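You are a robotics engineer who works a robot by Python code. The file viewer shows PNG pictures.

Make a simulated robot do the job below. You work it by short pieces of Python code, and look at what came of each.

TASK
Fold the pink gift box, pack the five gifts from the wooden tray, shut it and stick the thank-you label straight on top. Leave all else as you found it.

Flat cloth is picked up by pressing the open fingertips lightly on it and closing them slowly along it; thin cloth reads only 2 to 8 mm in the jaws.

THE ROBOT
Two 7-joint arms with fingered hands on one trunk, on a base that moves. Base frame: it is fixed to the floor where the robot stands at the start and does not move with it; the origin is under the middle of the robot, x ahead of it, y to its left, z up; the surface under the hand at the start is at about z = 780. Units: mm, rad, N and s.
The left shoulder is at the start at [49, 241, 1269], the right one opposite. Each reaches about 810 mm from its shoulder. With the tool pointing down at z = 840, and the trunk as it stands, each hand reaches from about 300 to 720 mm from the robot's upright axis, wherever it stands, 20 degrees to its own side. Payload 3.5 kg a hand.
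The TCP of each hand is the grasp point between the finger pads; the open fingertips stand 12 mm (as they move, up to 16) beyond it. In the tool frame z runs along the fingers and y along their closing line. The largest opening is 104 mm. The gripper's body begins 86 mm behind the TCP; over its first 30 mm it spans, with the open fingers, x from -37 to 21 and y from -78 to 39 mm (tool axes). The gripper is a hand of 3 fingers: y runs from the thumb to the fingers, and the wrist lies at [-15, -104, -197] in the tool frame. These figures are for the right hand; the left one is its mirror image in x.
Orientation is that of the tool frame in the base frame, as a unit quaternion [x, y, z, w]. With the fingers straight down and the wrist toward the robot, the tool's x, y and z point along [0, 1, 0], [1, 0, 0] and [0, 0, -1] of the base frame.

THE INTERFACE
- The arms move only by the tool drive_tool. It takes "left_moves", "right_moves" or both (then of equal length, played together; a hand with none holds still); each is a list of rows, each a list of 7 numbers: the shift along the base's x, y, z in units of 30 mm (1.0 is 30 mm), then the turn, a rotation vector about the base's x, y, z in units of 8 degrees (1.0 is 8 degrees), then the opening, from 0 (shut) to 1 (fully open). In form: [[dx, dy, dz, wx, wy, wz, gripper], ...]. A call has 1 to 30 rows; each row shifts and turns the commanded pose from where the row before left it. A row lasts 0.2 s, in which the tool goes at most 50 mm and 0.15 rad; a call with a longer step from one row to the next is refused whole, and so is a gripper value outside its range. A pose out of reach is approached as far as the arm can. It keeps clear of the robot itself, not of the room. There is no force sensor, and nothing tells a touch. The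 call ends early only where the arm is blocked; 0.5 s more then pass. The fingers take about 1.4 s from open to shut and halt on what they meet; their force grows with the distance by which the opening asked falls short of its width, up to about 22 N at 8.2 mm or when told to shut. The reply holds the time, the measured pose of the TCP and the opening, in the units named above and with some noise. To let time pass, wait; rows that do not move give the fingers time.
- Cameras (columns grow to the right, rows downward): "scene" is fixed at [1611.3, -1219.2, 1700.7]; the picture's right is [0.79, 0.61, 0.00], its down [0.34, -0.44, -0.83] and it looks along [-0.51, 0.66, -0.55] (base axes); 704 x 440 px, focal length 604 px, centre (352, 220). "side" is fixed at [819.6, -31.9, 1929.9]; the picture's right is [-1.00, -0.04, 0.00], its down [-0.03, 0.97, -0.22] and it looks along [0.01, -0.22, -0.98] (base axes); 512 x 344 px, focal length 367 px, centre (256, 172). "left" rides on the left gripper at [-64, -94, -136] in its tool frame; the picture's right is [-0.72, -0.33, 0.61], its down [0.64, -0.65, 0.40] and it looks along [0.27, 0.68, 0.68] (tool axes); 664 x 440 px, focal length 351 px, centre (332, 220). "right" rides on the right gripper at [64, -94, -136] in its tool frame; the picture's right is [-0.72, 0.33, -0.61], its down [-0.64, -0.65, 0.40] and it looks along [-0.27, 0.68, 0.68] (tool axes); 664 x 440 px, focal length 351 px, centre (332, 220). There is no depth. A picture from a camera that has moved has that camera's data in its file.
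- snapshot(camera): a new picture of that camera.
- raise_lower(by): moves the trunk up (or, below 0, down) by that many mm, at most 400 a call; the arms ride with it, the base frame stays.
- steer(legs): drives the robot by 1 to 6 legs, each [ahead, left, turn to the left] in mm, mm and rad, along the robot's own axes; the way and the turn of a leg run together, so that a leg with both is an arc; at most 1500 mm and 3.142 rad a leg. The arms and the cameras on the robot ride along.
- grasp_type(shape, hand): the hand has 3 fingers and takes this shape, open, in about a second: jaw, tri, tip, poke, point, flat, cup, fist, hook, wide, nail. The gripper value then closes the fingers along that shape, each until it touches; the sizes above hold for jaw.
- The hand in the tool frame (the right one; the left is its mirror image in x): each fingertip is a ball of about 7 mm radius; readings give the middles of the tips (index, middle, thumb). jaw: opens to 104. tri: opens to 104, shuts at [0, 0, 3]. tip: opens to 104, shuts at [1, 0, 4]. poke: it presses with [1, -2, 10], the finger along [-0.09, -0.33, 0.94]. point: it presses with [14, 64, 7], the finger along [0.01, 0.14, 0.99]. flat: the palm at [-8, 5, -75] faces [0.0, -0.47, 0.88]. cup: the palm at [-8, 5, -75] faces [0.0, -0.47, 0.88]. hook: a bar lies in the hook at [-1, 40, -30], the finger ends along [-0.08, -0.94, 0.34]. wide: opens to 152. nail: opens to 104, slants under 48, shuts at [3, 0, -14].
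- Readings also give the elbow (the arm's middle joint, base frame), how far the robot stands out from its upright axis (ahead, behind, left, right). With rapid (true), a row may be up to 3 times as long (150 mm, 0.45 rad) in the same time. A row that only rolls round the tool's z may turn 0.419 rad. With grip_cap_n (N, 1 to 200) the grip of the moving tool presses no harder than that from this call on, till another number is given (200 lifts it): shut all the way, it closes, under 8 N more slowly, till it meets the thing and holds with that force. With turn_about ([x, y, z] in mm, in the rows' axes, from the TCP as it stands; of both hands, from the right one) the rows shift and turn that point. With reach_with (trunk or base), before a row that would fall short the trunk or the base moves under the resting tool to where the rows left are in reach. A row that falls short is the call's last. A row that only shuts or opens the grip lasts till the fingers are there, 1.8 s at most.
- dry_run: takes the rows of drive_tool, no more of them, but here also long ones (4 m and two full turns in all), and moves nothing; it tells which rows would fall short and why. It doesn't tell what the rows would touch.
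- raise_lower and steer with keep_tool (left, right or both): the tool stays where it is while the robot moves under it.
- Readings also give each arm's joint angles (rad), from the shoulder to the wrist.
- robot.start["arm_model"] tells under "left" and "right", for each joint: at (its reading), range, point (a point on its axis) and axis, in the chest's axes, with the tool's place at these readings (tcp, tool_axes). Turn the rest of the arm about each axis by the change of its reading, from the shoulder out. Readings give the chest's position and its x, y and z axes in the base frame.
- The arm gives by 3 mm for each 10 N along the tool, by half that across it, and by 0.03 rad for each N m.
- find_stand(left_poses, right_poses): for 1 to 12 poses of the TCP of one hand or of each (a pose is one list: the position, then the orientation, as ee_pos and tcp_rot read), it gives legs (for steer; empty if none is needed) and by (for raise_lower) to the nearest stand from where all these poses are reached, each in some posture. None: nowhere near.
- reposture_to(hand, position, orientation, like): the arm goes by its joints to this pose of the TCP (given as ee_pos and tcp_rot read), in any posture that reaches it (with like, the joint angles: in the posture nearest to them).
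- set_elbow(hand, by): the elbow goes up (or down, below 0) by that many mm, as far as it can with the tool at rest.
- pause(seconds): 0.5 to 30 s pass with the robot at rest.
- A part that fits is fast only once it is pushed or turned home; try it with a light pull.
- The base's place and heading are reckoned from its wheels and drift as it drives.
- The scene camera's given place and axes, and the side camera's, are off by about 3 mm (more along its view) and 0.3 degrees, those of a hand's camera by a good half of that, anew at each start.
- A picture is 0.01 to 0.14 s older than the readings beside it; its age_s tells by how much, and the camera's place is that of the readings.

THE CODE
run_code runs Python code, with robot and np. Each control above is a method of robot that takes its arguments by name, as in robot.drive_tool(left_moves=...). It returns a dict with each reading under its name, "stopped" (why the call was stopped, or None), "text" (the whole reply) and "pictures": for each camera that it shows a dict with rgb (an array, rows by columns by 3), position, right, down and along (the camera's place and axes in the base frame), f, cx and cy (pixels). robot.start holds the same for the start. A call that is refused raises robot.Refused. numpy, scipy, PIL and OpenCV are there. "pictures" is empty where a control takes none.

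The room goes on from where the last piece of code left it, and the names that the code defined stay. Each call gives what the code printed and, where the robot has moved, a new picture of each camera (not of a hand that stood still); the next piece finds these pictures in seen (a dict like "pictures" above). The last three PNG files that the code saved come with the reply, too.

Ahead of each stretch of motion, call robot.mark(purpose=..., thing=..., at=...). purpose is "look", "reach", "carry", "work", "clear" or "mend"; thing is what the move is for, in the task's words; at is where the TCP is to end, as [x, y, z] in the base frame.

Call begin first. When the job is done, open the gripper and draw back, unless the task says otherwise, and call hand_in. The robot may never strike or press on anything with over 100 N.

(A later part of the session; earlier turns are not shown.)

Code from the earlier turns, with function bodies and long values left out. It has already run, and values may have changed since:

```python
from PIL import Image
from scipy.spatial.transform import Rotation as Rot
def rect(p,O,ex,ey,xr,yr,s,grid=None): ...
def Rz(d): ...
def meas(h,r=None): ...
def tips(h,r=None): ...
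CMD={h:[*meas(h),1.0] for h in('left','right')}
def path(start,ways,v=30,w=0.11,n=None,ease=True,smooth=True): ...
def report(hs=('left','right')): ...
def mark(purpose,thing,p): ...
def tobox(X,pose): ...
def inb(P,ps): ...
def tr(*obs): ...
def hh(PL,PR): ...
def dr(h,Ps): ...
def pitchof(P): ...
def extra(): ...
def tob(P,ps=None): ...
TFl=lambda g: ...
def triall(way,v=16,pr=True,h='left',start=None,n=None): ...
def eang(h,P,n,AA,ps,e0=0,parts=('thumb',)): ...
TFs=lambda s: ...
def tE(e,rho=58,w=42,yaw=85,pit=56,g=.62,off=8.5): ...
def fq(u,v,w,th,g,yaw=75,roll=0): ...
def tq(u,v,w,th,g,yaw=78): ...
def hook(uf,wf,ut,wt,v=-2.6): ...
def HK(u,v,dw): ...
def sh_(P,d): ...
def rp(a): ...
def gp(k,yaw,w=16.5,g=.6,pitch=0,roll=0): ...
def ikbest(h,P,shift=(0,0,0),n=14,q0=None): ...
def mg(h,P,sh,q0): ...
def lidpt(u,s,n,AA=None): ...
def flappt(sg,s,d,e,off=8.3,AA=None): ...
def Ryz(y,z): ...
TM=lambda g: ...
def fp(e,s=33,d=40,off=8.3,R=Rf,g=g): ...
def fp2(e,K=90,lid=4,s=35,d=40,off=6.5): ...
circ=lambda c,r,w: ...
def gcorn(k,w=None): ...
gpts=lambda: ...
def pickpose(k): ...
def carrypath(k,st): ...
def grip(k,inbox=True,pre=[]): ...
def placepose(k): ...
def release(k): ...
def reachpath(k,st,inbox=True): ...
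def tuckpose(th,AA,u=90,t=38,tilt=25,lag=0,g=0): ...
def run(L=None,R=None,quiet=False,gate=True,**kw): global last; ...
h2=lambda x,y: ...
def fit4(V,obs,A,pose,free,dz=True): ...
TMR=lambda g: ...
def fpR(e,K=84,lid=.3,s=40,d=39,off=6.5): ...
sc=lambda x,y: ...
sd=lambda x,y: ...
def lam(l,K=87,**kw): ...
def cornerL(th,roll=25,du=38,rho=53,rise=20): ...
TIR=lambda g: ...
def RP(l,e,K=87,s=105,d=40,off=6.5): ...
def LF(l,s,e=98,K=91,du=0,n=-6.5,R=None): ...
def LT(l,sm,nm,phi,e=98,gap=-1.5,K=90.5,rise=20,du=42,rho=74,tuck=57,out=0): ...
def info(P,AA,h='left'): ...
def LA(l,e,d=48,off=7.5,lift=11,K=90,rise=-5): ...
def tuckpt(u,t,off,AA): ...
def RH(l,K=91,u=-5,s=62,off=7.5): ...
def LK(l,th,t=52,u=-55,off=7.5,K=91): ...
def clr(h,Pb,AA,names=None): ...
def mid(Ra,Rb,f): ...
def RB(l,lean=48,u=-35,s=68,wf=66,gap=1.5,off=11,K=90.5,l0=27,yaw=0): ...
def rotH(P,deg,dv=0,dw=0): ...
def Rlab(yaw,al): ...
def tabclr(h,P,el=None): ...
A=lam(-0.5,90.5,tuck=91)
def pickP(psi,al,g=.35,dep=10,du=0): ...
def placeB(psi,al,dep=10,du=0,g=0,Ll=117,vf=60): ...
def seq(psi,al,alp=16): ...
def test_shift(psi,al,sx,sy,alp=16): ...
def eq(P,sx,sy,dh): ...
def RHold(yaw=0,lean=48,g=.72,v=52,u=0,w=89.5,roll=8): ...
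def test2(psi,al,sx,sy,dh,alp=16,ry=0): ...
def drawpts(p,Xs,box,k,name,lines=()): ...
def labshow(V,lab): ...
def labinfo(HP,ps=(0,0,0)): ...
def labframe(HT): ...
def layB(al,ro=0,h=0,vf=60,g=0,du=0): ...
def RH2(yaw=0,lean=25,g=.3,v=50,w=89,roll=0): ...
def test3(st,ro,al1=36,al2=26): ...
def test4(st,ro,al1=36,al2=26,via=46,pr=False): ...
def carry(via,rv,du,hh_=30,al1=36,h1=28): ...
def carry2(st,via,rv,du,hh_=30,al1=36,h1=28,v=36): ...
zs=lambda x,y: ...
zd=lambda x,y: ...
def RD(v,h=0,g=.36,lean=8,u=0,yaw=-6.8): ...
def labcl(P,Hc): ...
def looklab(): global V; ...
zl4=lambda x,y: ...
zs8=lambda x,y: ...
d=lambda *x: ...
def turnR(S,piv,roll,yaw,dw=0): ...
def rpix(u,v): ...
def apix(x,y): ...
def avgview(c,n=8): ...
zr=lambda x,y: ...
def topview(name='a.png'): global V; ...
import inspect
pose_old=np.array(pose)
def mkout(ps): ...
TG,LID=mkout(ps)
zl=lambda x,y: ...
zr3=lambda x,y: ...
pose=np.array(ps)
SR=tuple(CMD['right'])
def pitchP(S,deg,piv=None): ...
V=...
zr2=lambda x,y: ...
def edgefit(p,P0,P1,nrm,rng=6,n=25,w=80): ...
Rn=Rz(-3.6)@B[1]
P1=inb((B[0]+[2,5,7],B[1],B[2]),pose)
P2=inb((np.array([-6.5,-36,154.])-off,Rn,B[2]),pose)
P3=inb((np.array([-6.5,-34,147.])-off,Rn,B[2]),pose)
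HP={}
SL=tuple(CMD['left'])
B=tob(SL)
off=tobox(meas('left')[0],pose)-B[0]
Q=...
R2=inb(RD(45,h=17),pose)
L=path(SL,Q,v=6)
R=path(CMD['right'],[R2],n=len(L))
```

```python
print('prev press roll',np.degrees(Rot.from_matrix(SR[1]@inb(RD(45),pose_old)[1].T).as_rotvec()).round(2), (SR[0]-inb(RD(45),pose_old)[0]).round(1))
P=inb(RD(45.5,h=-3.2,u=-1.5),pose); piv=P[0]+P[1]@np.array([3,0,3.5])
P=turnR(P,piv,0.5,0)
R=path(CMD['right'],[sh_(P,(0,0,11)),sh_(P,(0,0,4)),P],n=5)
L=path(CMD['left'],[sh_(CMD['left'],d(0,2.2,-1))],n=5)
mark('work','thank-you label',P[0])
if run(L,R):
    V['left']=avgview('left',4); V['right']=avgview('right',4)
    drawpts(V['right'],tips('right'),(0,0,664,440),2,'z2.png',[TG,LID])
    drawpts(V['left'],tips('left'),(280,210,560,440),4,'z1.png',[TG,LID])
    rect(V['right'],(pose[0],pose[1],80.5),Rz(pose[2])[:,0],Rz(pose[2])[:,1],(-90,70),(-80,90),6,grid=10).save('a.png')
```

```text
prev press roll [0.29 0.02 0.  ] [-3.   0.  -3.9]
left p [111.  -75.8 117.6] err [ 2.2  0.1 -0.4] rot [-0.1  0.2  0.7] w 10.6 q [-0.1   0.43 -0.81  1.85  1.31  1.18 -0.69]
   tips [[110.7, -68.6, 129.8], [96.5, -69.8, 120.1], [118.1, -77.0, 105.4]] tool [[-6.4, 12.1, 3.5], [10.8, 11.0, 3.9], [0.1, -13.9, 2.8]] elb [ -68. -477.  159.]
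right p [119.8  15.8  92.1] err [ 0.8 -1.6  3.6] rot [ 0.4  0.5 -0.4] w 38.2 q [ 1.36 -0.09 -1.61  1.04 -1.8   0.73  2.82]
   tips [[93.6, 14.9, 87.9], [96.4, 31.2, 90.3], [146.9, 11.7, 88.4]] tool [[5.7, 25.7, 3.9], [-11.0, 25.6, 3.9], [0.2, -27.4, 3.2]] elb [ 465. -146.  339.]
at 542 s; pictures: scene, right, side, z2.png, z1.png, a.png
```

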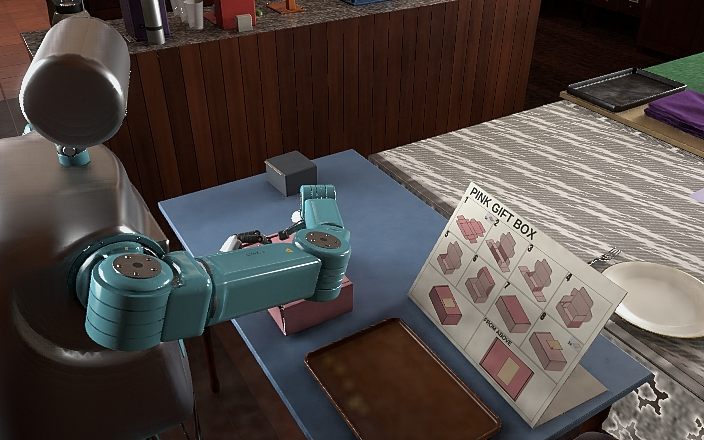

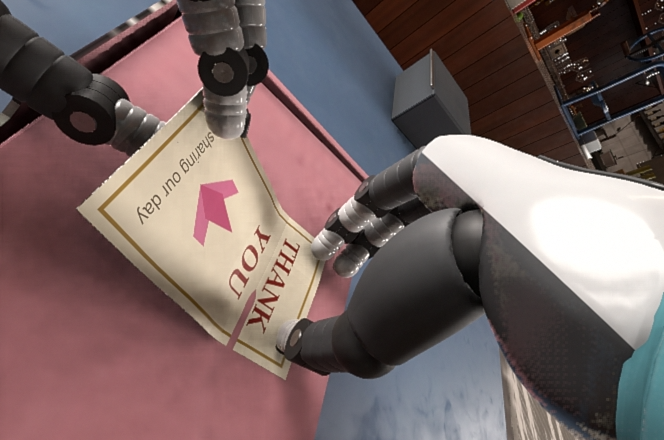

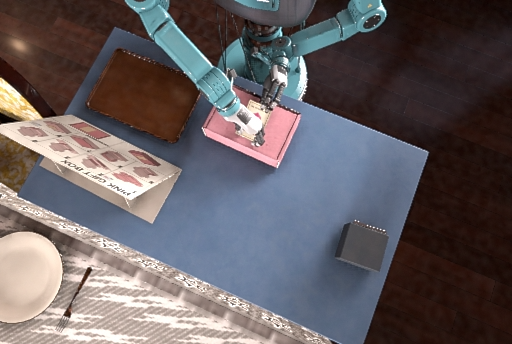

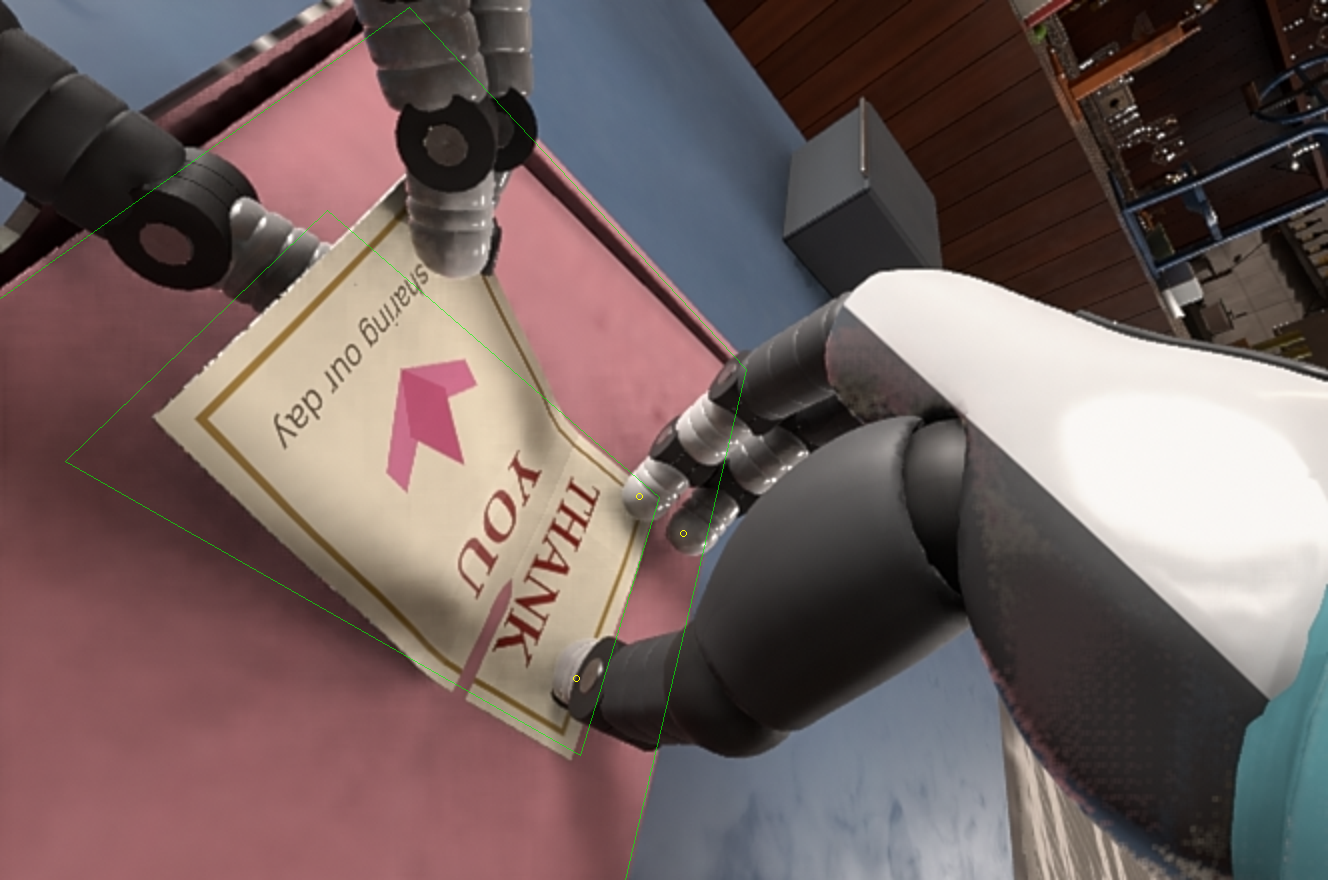

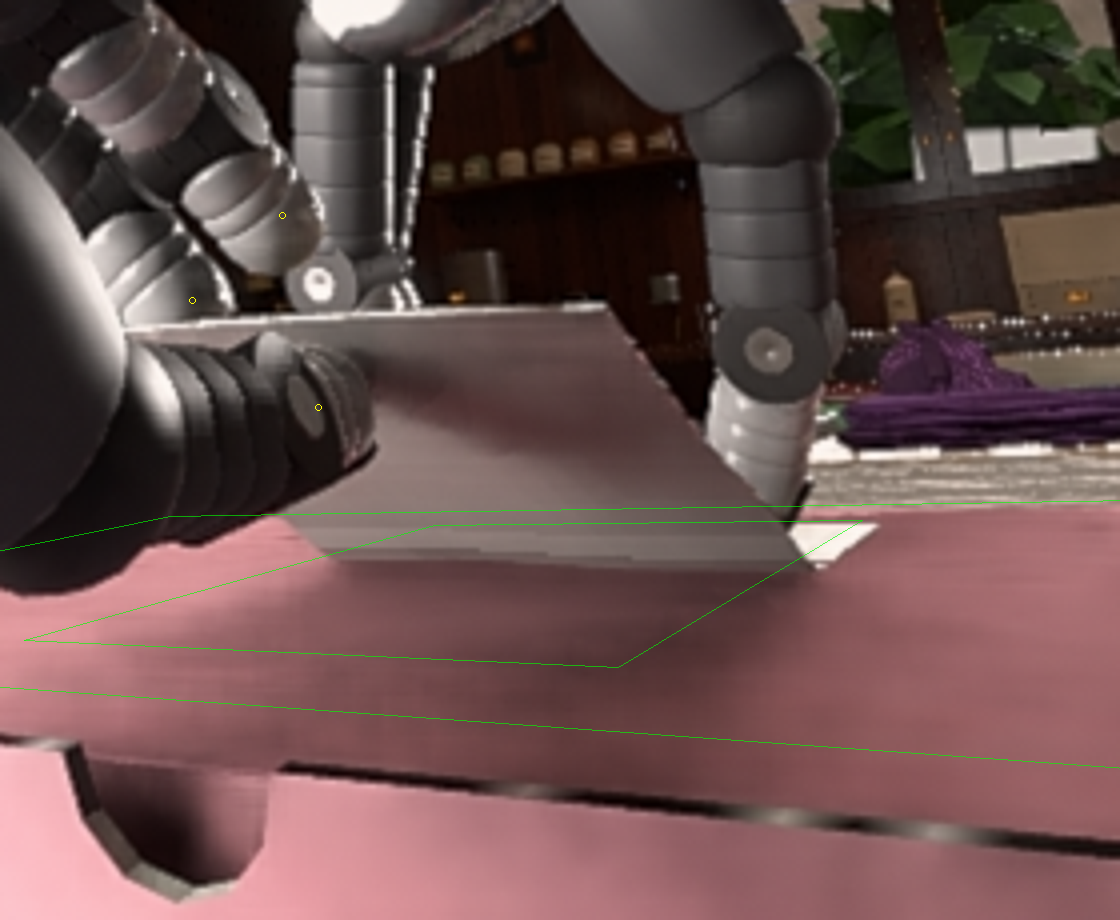

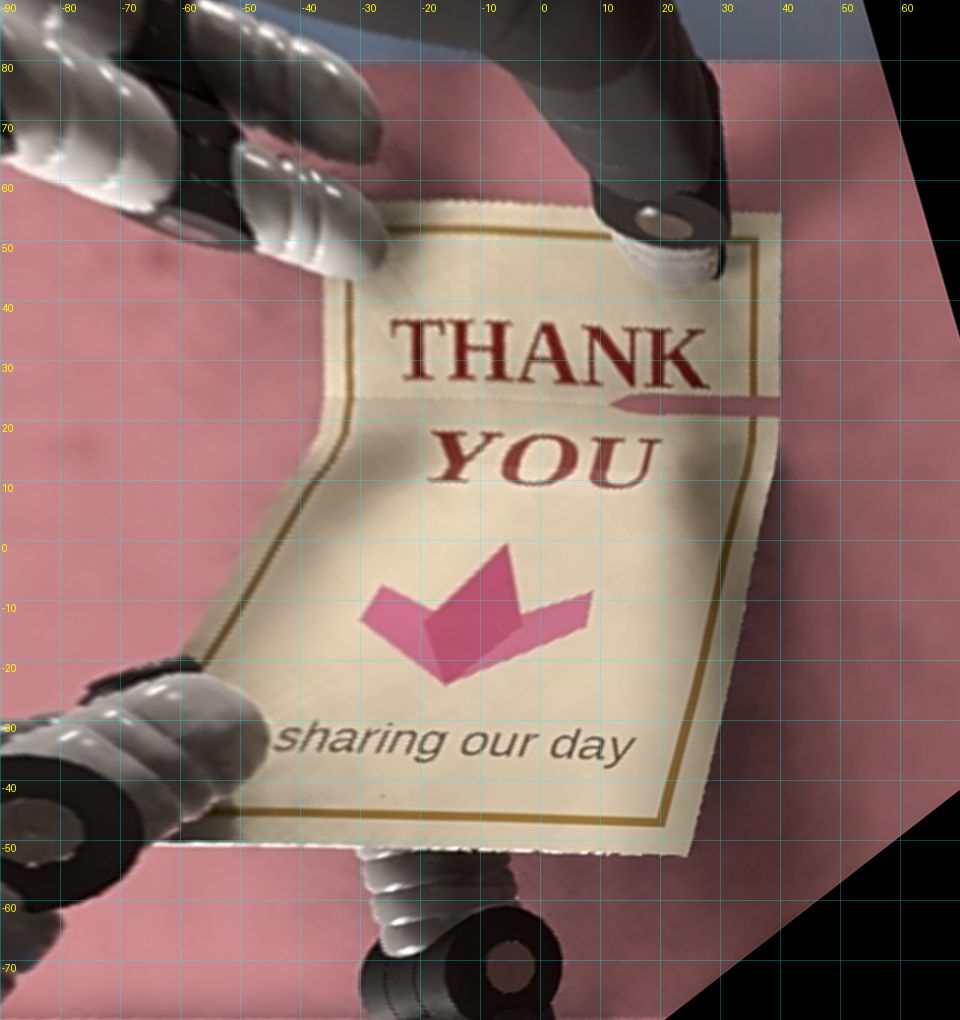

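```python
def lab3():
    global V
    V['left']=avgview('left',3); V['right']=avgview('right',3)
    drawpts(V['left'],tips('left'),(260,190,560,440),4,'z1.png',[TG,LID])
    rect(V['right'],(pose[0],pose[1],80.5),Rz(pose[2])[:,0],Rz(pose[2])[:,1],(-90,70),(-90,90),6,grid=10).save('a.png')
def openL(gs,extra=None):
    S=tuple(CMD['left']); o=[]
    for i,g in enumerate(gs):
        e=np.zeros(3) if extra is None else np.array(extra)*(i+1)/len(gs)
        o.append((S[0]+S[1][:,1]*52*(g-S[2])+e,S[1],g))
    return o
L=openL([0.125,0.16,0.195])
mark('clear','thank-you label',L[-1][0])
if run(L,None): lab3()
```

```text
left p [106.8 -75.  123.1] err [ 0.8 -0.7  0.6] rot [-0.1  0.4  0.7] w 22.5 q [-0.1   0.44 -0.8   1.87  1.32  1.17 -0.7 ]
   tips [[104.1, -66.3, 138.6], [89.1, -67.9, 130.3], [117.8, -78.4, 105.3]] tool [[-6.1, 16.5, 3.8], [11.1, 16.7, 3.4], [-0.4, -21.1, 2.5]] elb [ -70. -473.  160.]
at 543 s; pictures: scene, left, side, z1.png, a.png
```

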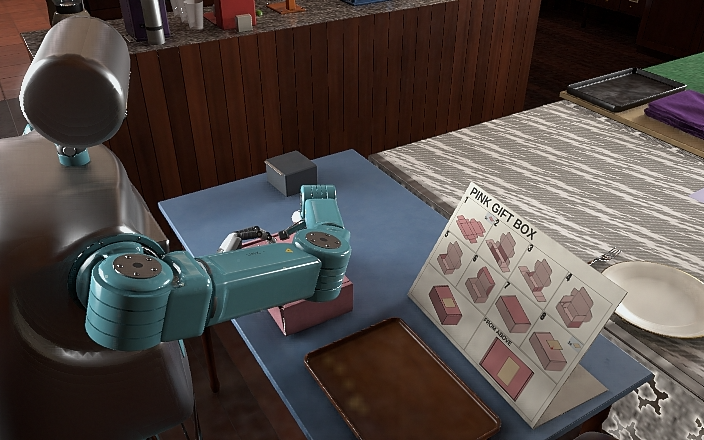

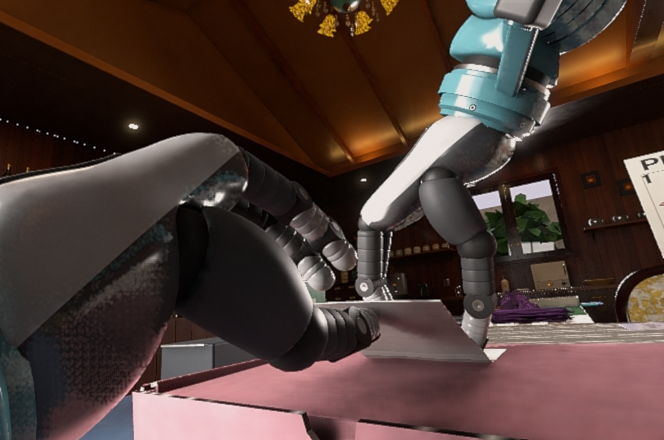

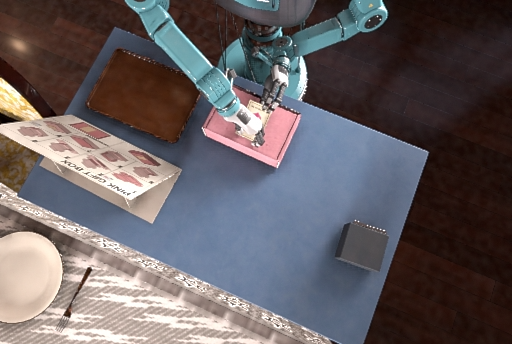

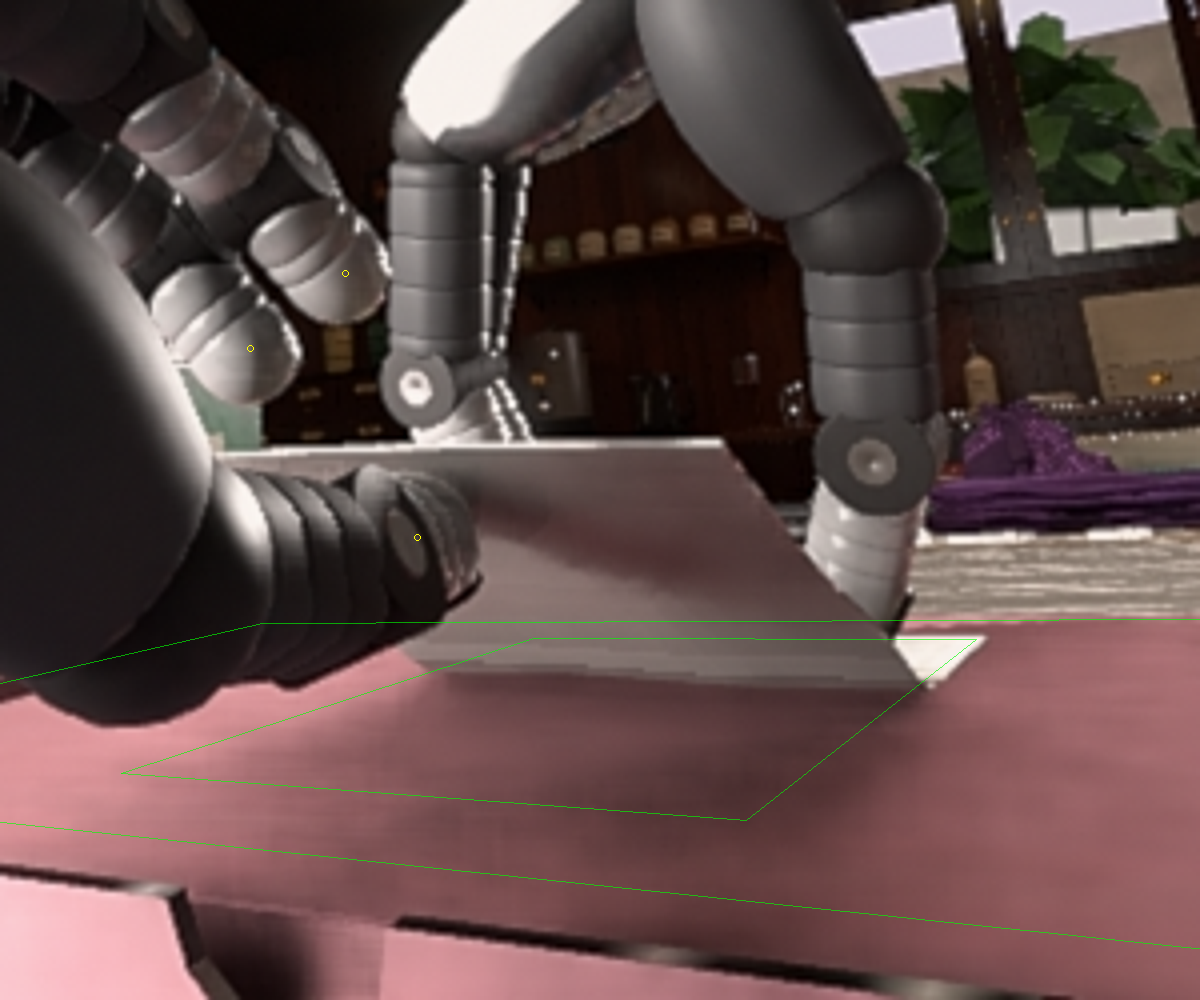

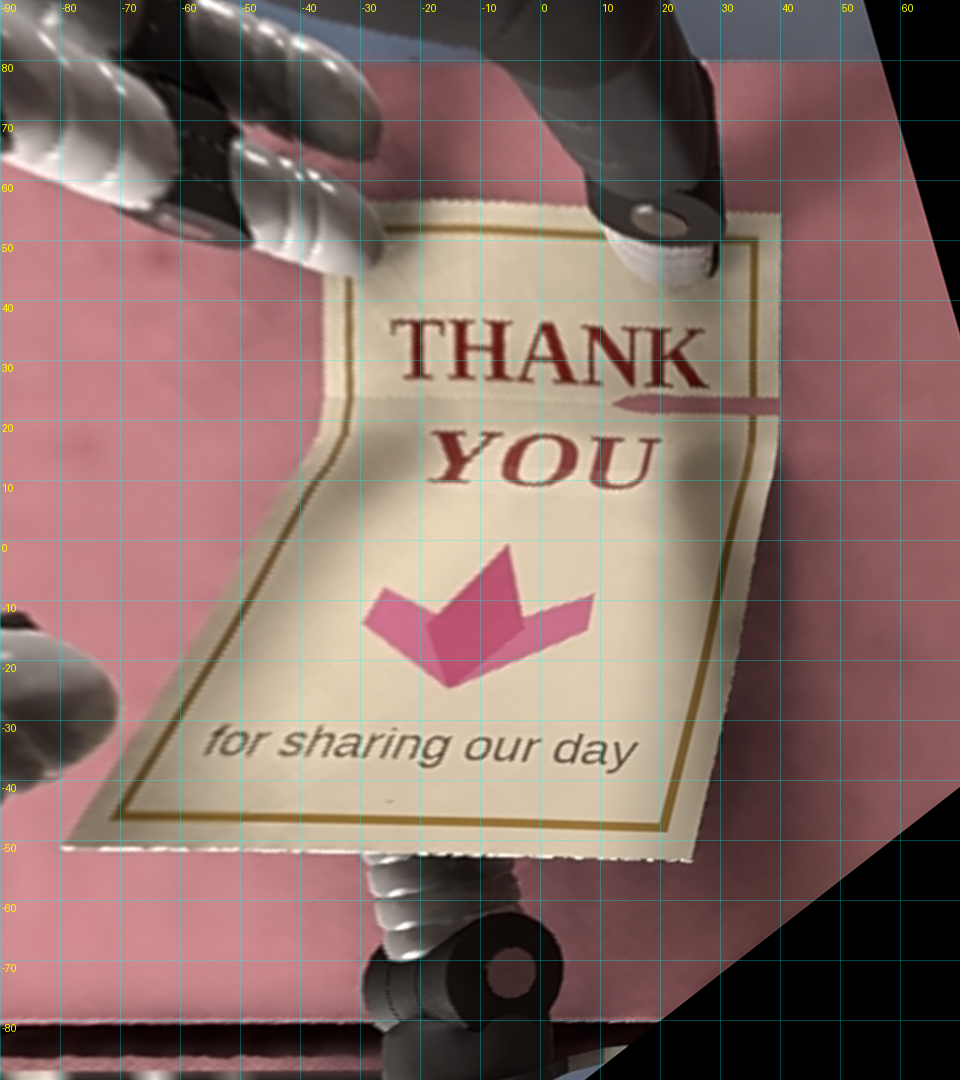

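```python
L=openL([0.23,0.265,0.30],extra=(0,0,-9))
print(clr('left',tob(L[-1]),A,['lid','F']))
mark('clear','thank-you label',L[-1][0])
if run(L,None): lab3()
```

```text
[((np.str_('thumb'), 'lid'), 10), ((np.str_('thumb'), 'F'), 19), ((np.str_('thenar'), 'F'), 23)]
left p [103.5 -74.  118.3] err [ 0.2 -1.3  0.3] rot [-0.   0.3  0.5] w 33.6 q [-0.09  0.46 -0.81  1.85  1.33  1.19 -0.69]
   tips [[97.3, -64.0, 138.4], [82.3, -64.5, 128.6], [118.0, -79.3, 93.7]] tool [[-5.5, 22.4, 3.6], [12.4, 21.7, 4.6], [0.2, -28.9, 2.9]] elb [ -71. -471.  159.]
at 544 s; pictures: scene, left, side, z1.png, a.png
```

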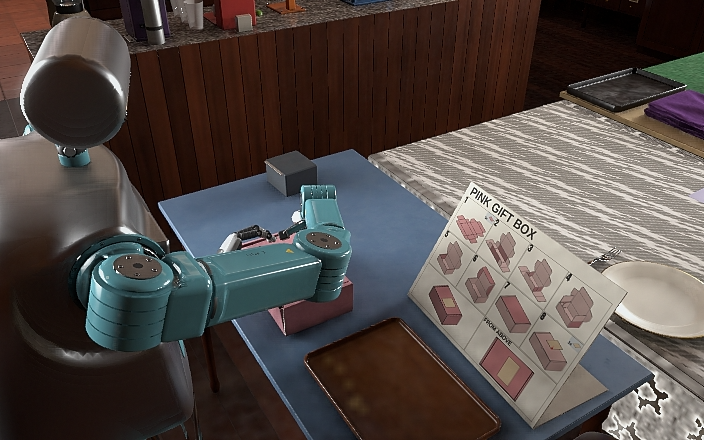

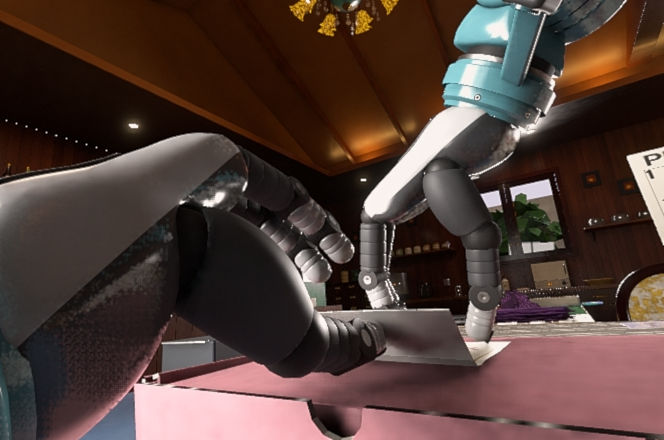

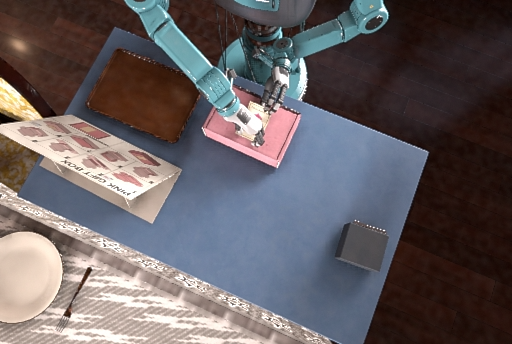

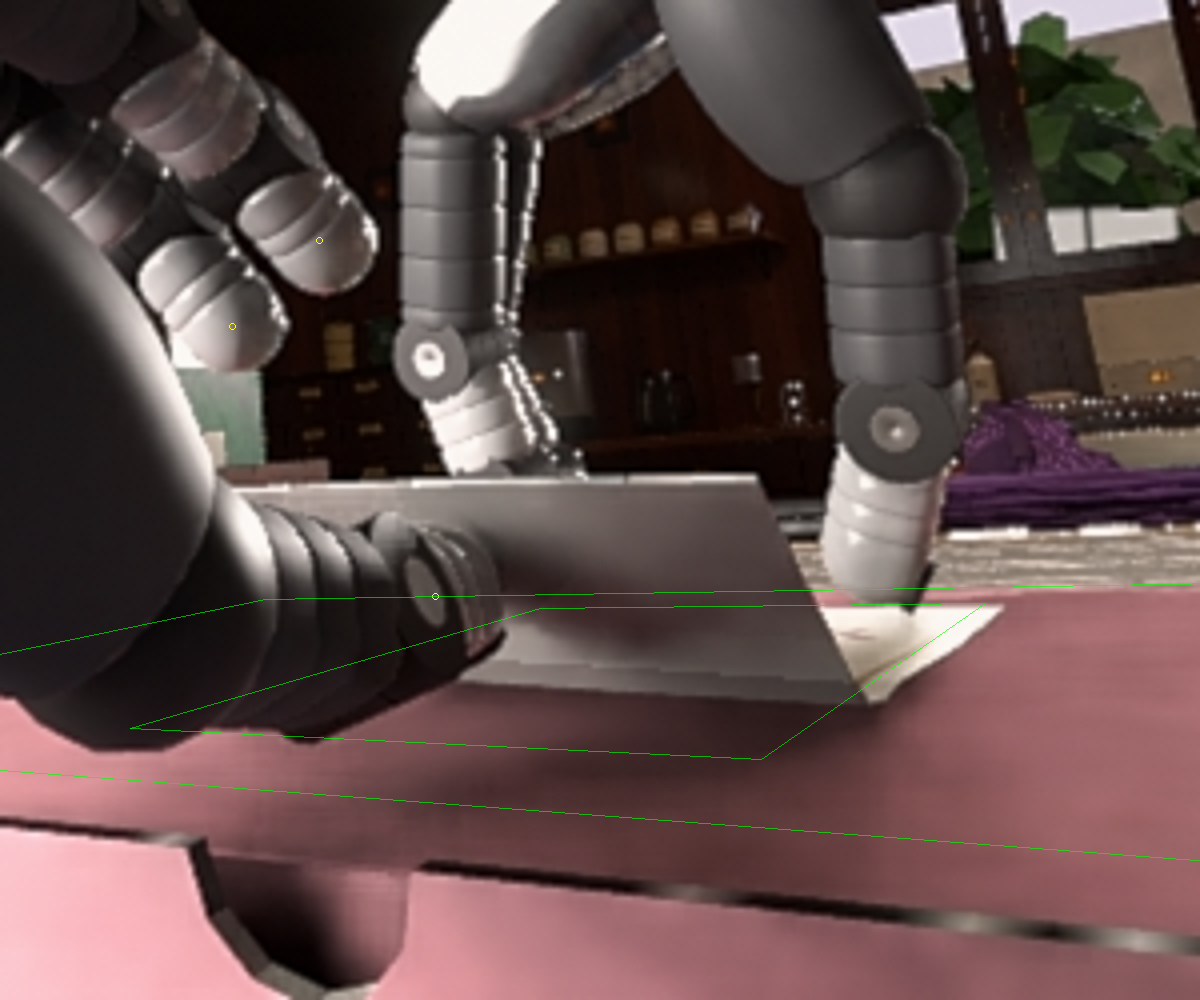

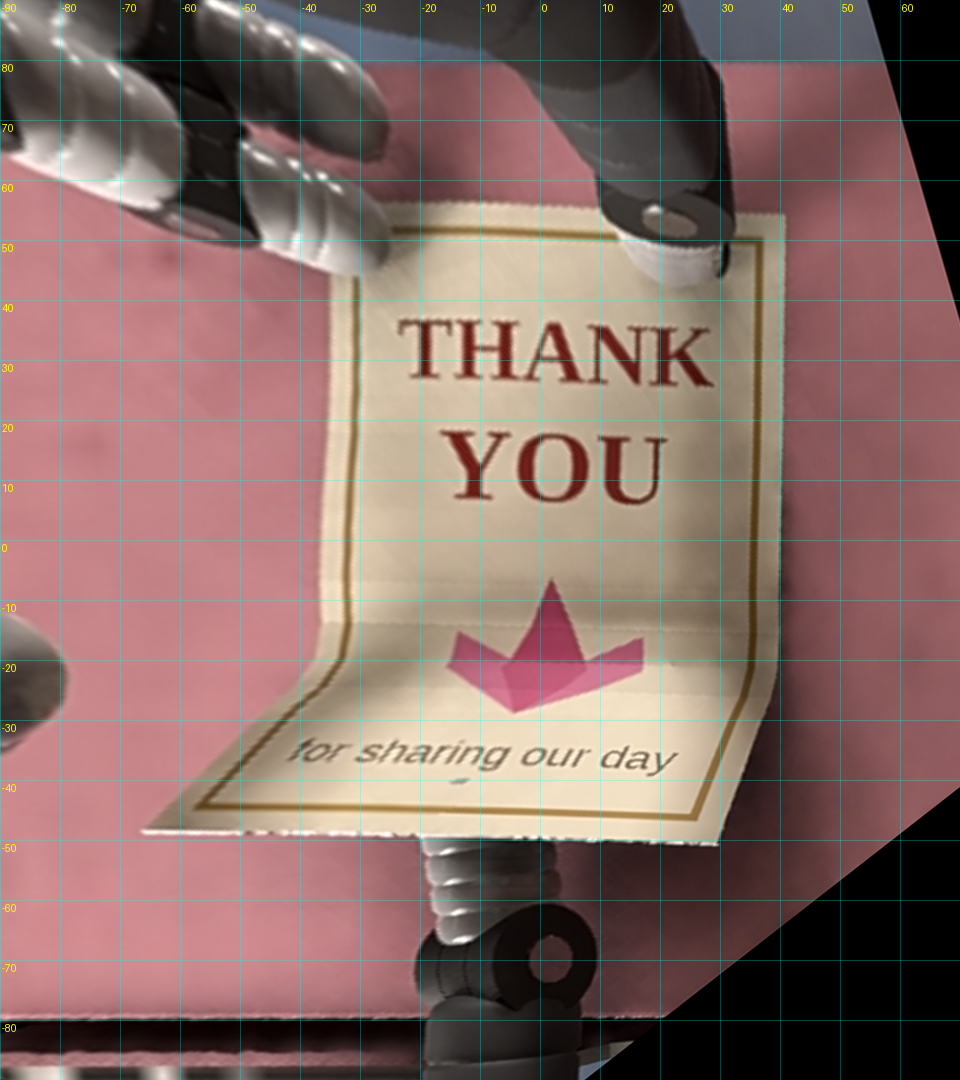

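```python
S=tuple(CMD['left']); L=path(S,[sh_(S,d(0,-4.2,0))],n=2)
mark('clear','thank-you label',L[-1][0])
if run(L,None): lab3()
```

```text
left p [104.1 -77.8 116.4] err [ 1.  -0.8 -1.6] rot [-0.   0.4  0.5] w 31.1 q [-0.1   0.46 -0.81  1.86  1.33  1.2  -0.69]
   tips [[98.0, -67.7, 136.5], [83.0, -68.2, 126.7], [118.2, -81.4, 94.0]] tool [[-5.5, 22.4, 3.6], [12.4, 21.7, 4.6], [-0.7, -26.4, 3.8]] elb [ -74. -476.  158.]
at 545 s; pictures: scene, side, z1.png, a.png
```

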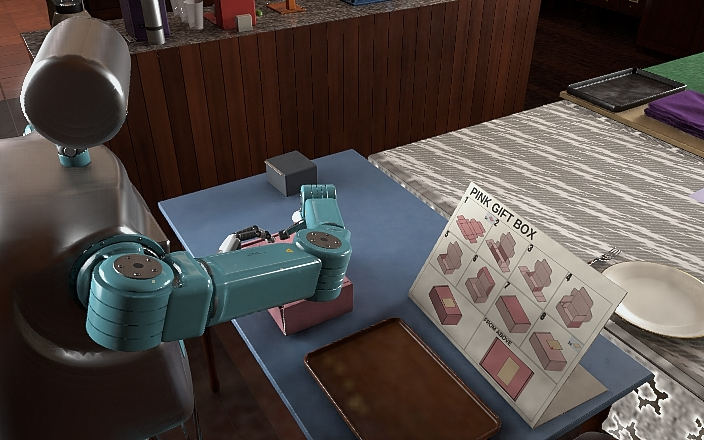

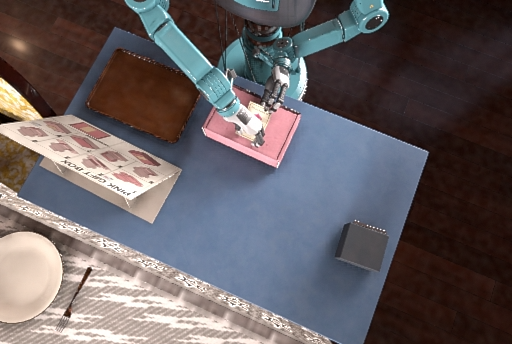

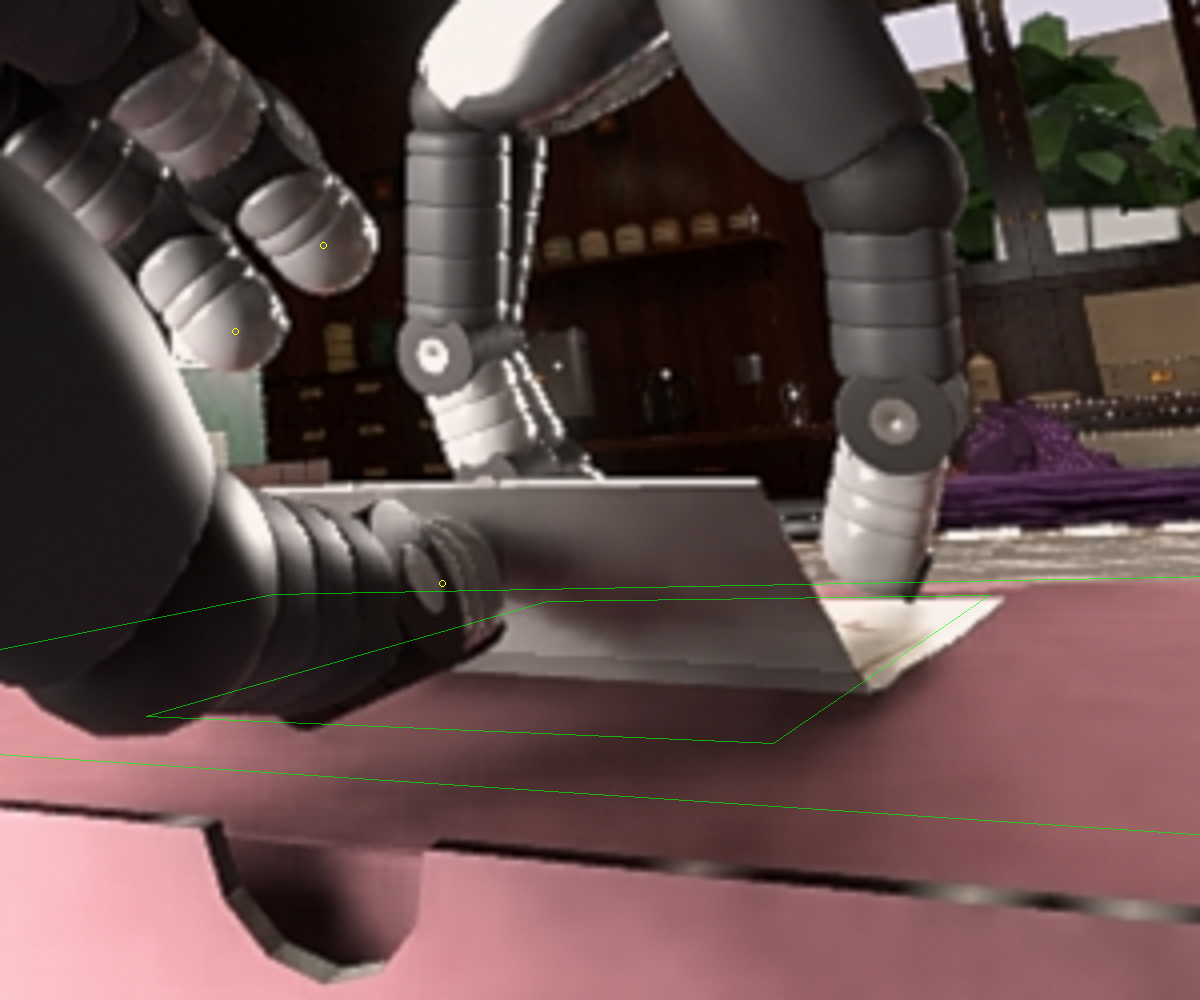

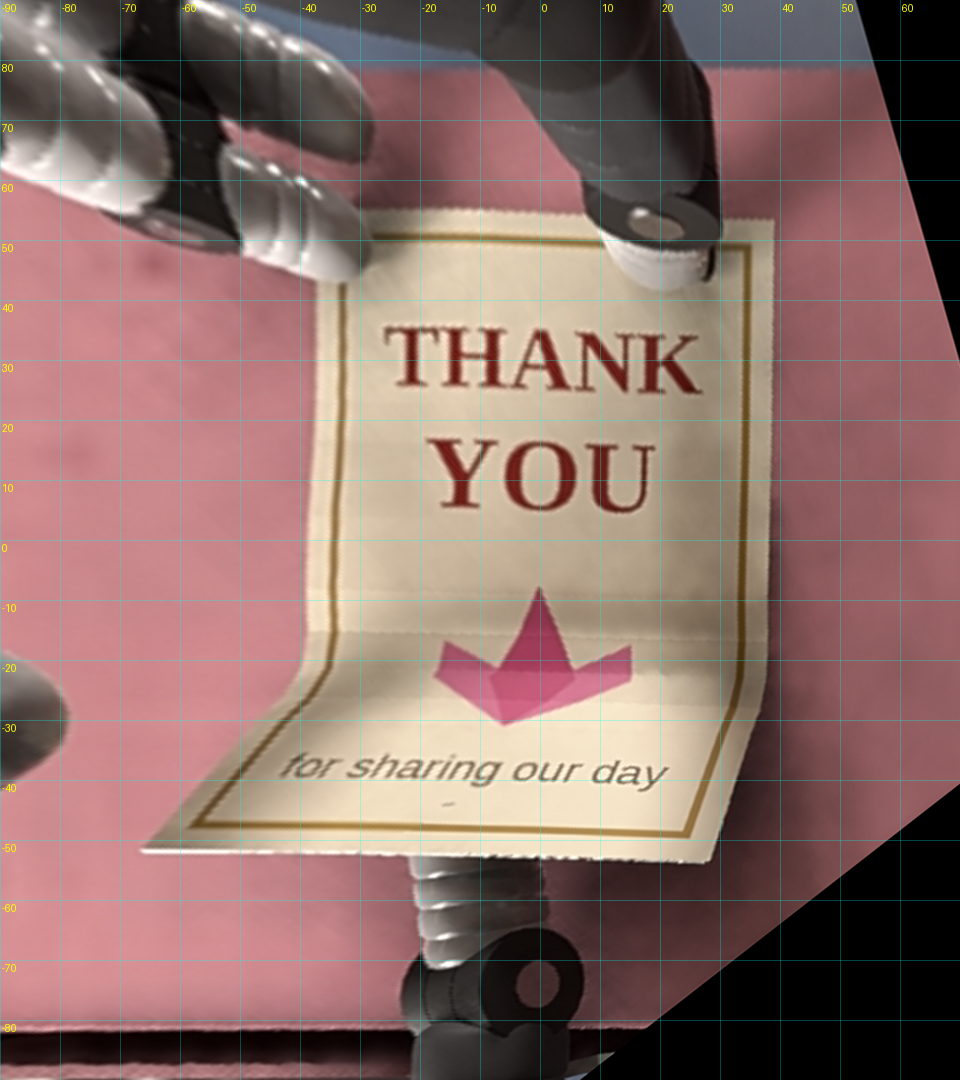

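```python
Vp=dict(V)
S=tuple(CMD['left']); L=path(S,[sh_(S,d(0,-5,0.5))],n=2)
mark('clear','thank-you label',L[-1][0])
if run(L,None):
    lab3(); report(['right'])
    a=np.concatenate([Vp['right']['rgb'][60:440,40:360],V['right']['rgb'][60:440,40:360]],1); Image.fromarray(a).resize((1280,760),Image.BICUBIC).save('z2.png')
```

```text
left p [104.  -82.3 118.5] err [ 1.1 -0.4  0. ] rot [-0.   0.4  0.5] w 30.6 q [-0.11  0.46 -0.82  1.87  1.32  1.2  -0.69]
   tips [[97.9, -72.3, 138.6], [82.9, -72.8, 128.8], [115.8, -85.3, 98.8]] tool [[-5.5, 22.4, 3.6], [12.4, 21.7, 4.6], [-0.1, -22.9, 3.6]] elb [ -78. -482.  160.]
right p [119.5  16.9  92.9] err [ 0.5 -0.5  4.4] rot [ 0.5  0.5 -0.2] w 38.1 q [ 1.36 -0.09 -1.6   1.04 -1.79  0.73  2.82]
   tips [[93.1, 15.7, 87.8], [96.0, 32.2, 91.1], [145.9, 12.6, 88.9]] tool [[6.1, 25.8, 4.7], [-11.0, 25.6, 3.9], [0.6, -26.8, 3.5]] elb [ 465. -148.  340.]
at 546 s; pictures: scene, left, side, z1.png, a.png, z2.png
```

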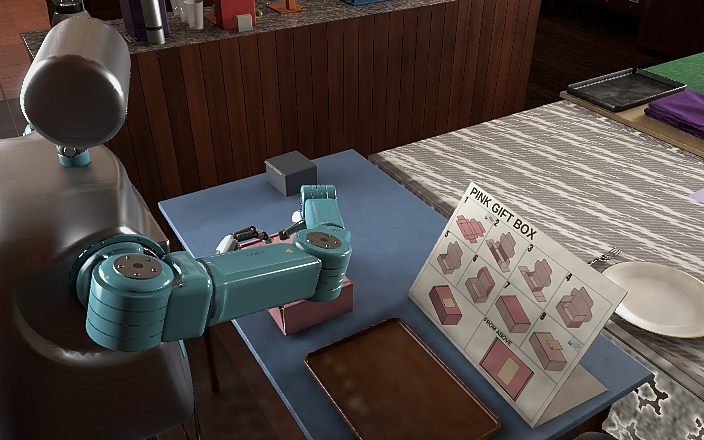

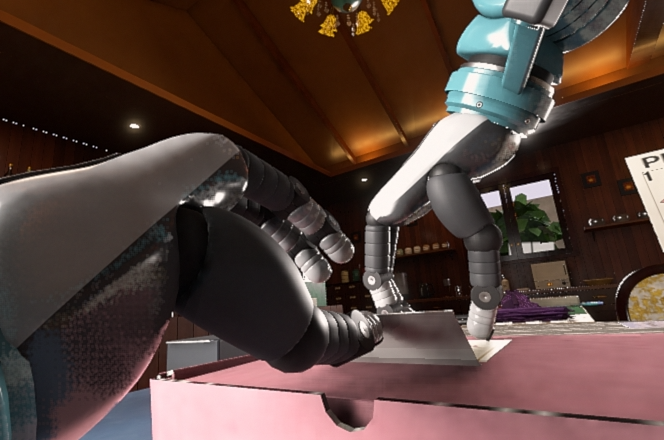

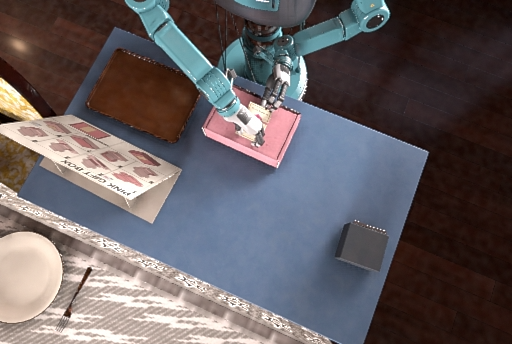

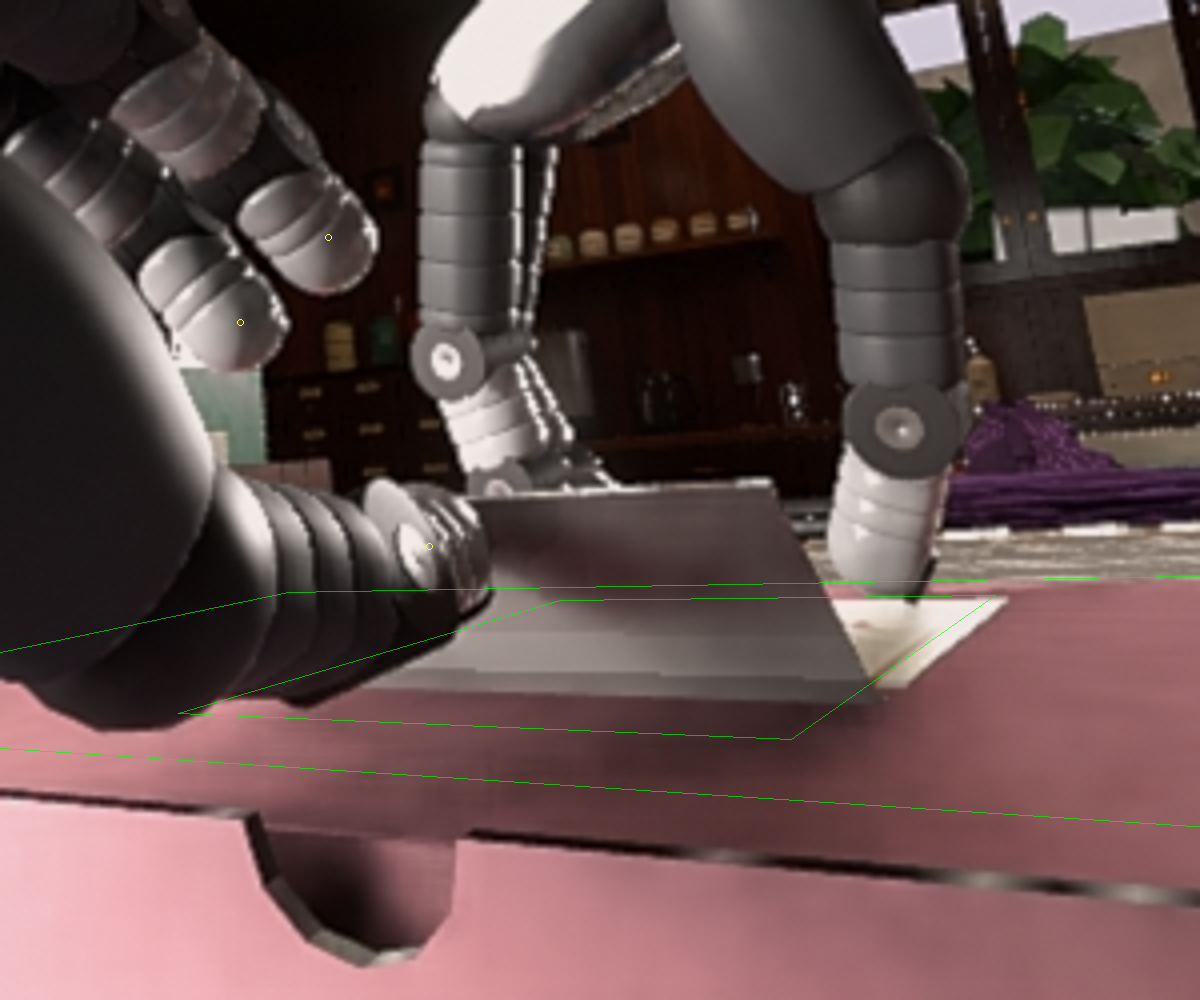

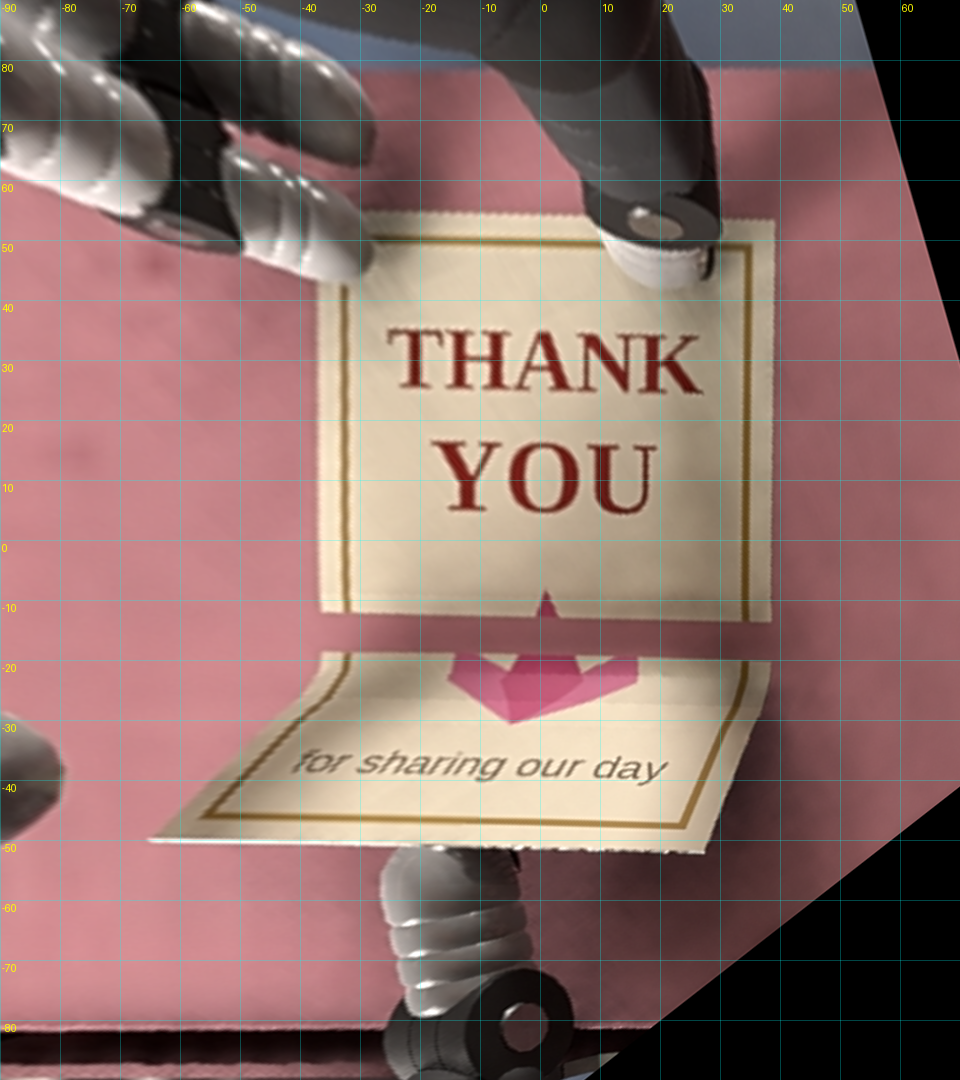

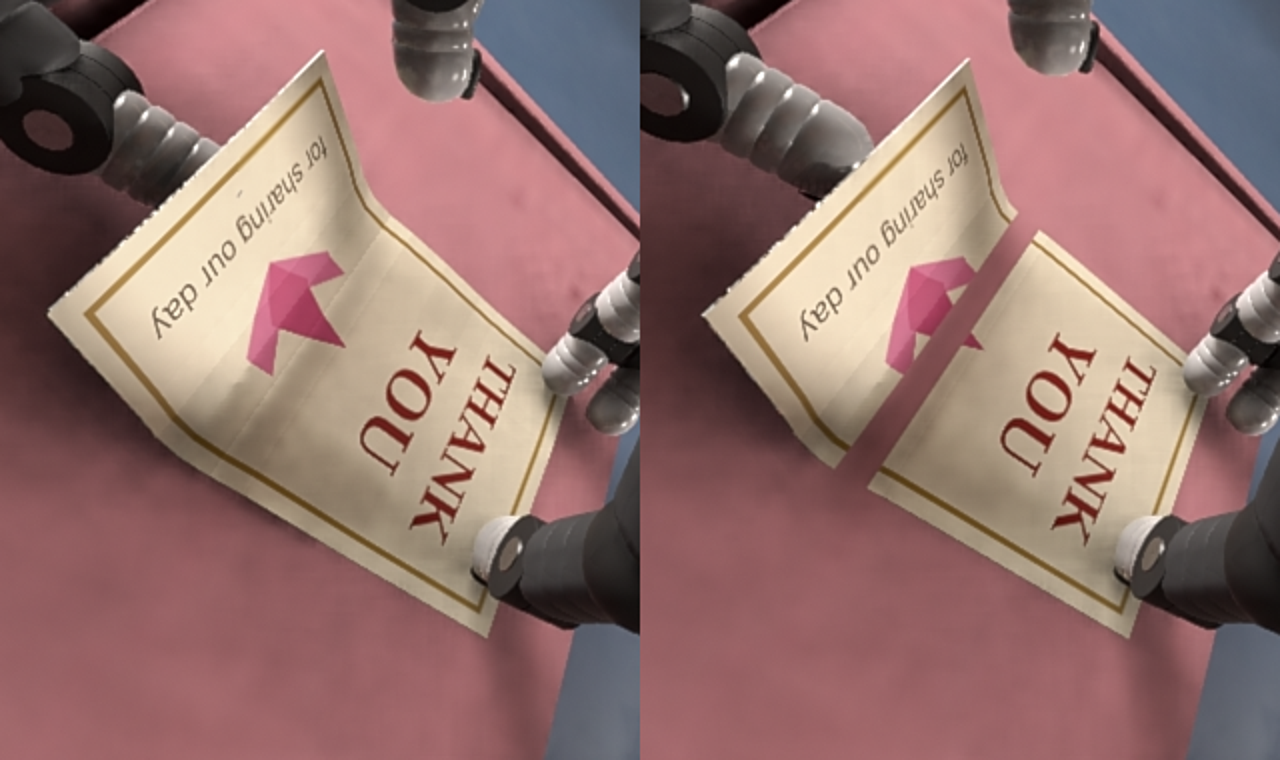

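```python
S=tuple(CMD['left']); L=path(S,[sh_(S,d(0,-18,0))],n=3)
mark('clear','thank-you label',L[-1][0])
if run(L,None): lab3()
```

```text
left p [ 103.6 -101.8  119. ] err [ 1.3 -1.8  0.5] rot [-0.   0.4  0.5] w 30.6 q [-0.16  0.48 -0.83  1.9   1.29  1.23 -0.69]
   tips [[97.5, -91.7, 139.1], [82.5, -92.2, 129.3], [115.4, -104.7, 99.3]] tool [[-5.5, 22.4, 3.6], [12.4, 21.7, 4.6], [-0.1, -22.9, 3.6]] elb [ -79. -487.  165.]
at 547 s; pictures: scene, left, side, z1.png, a.png
```

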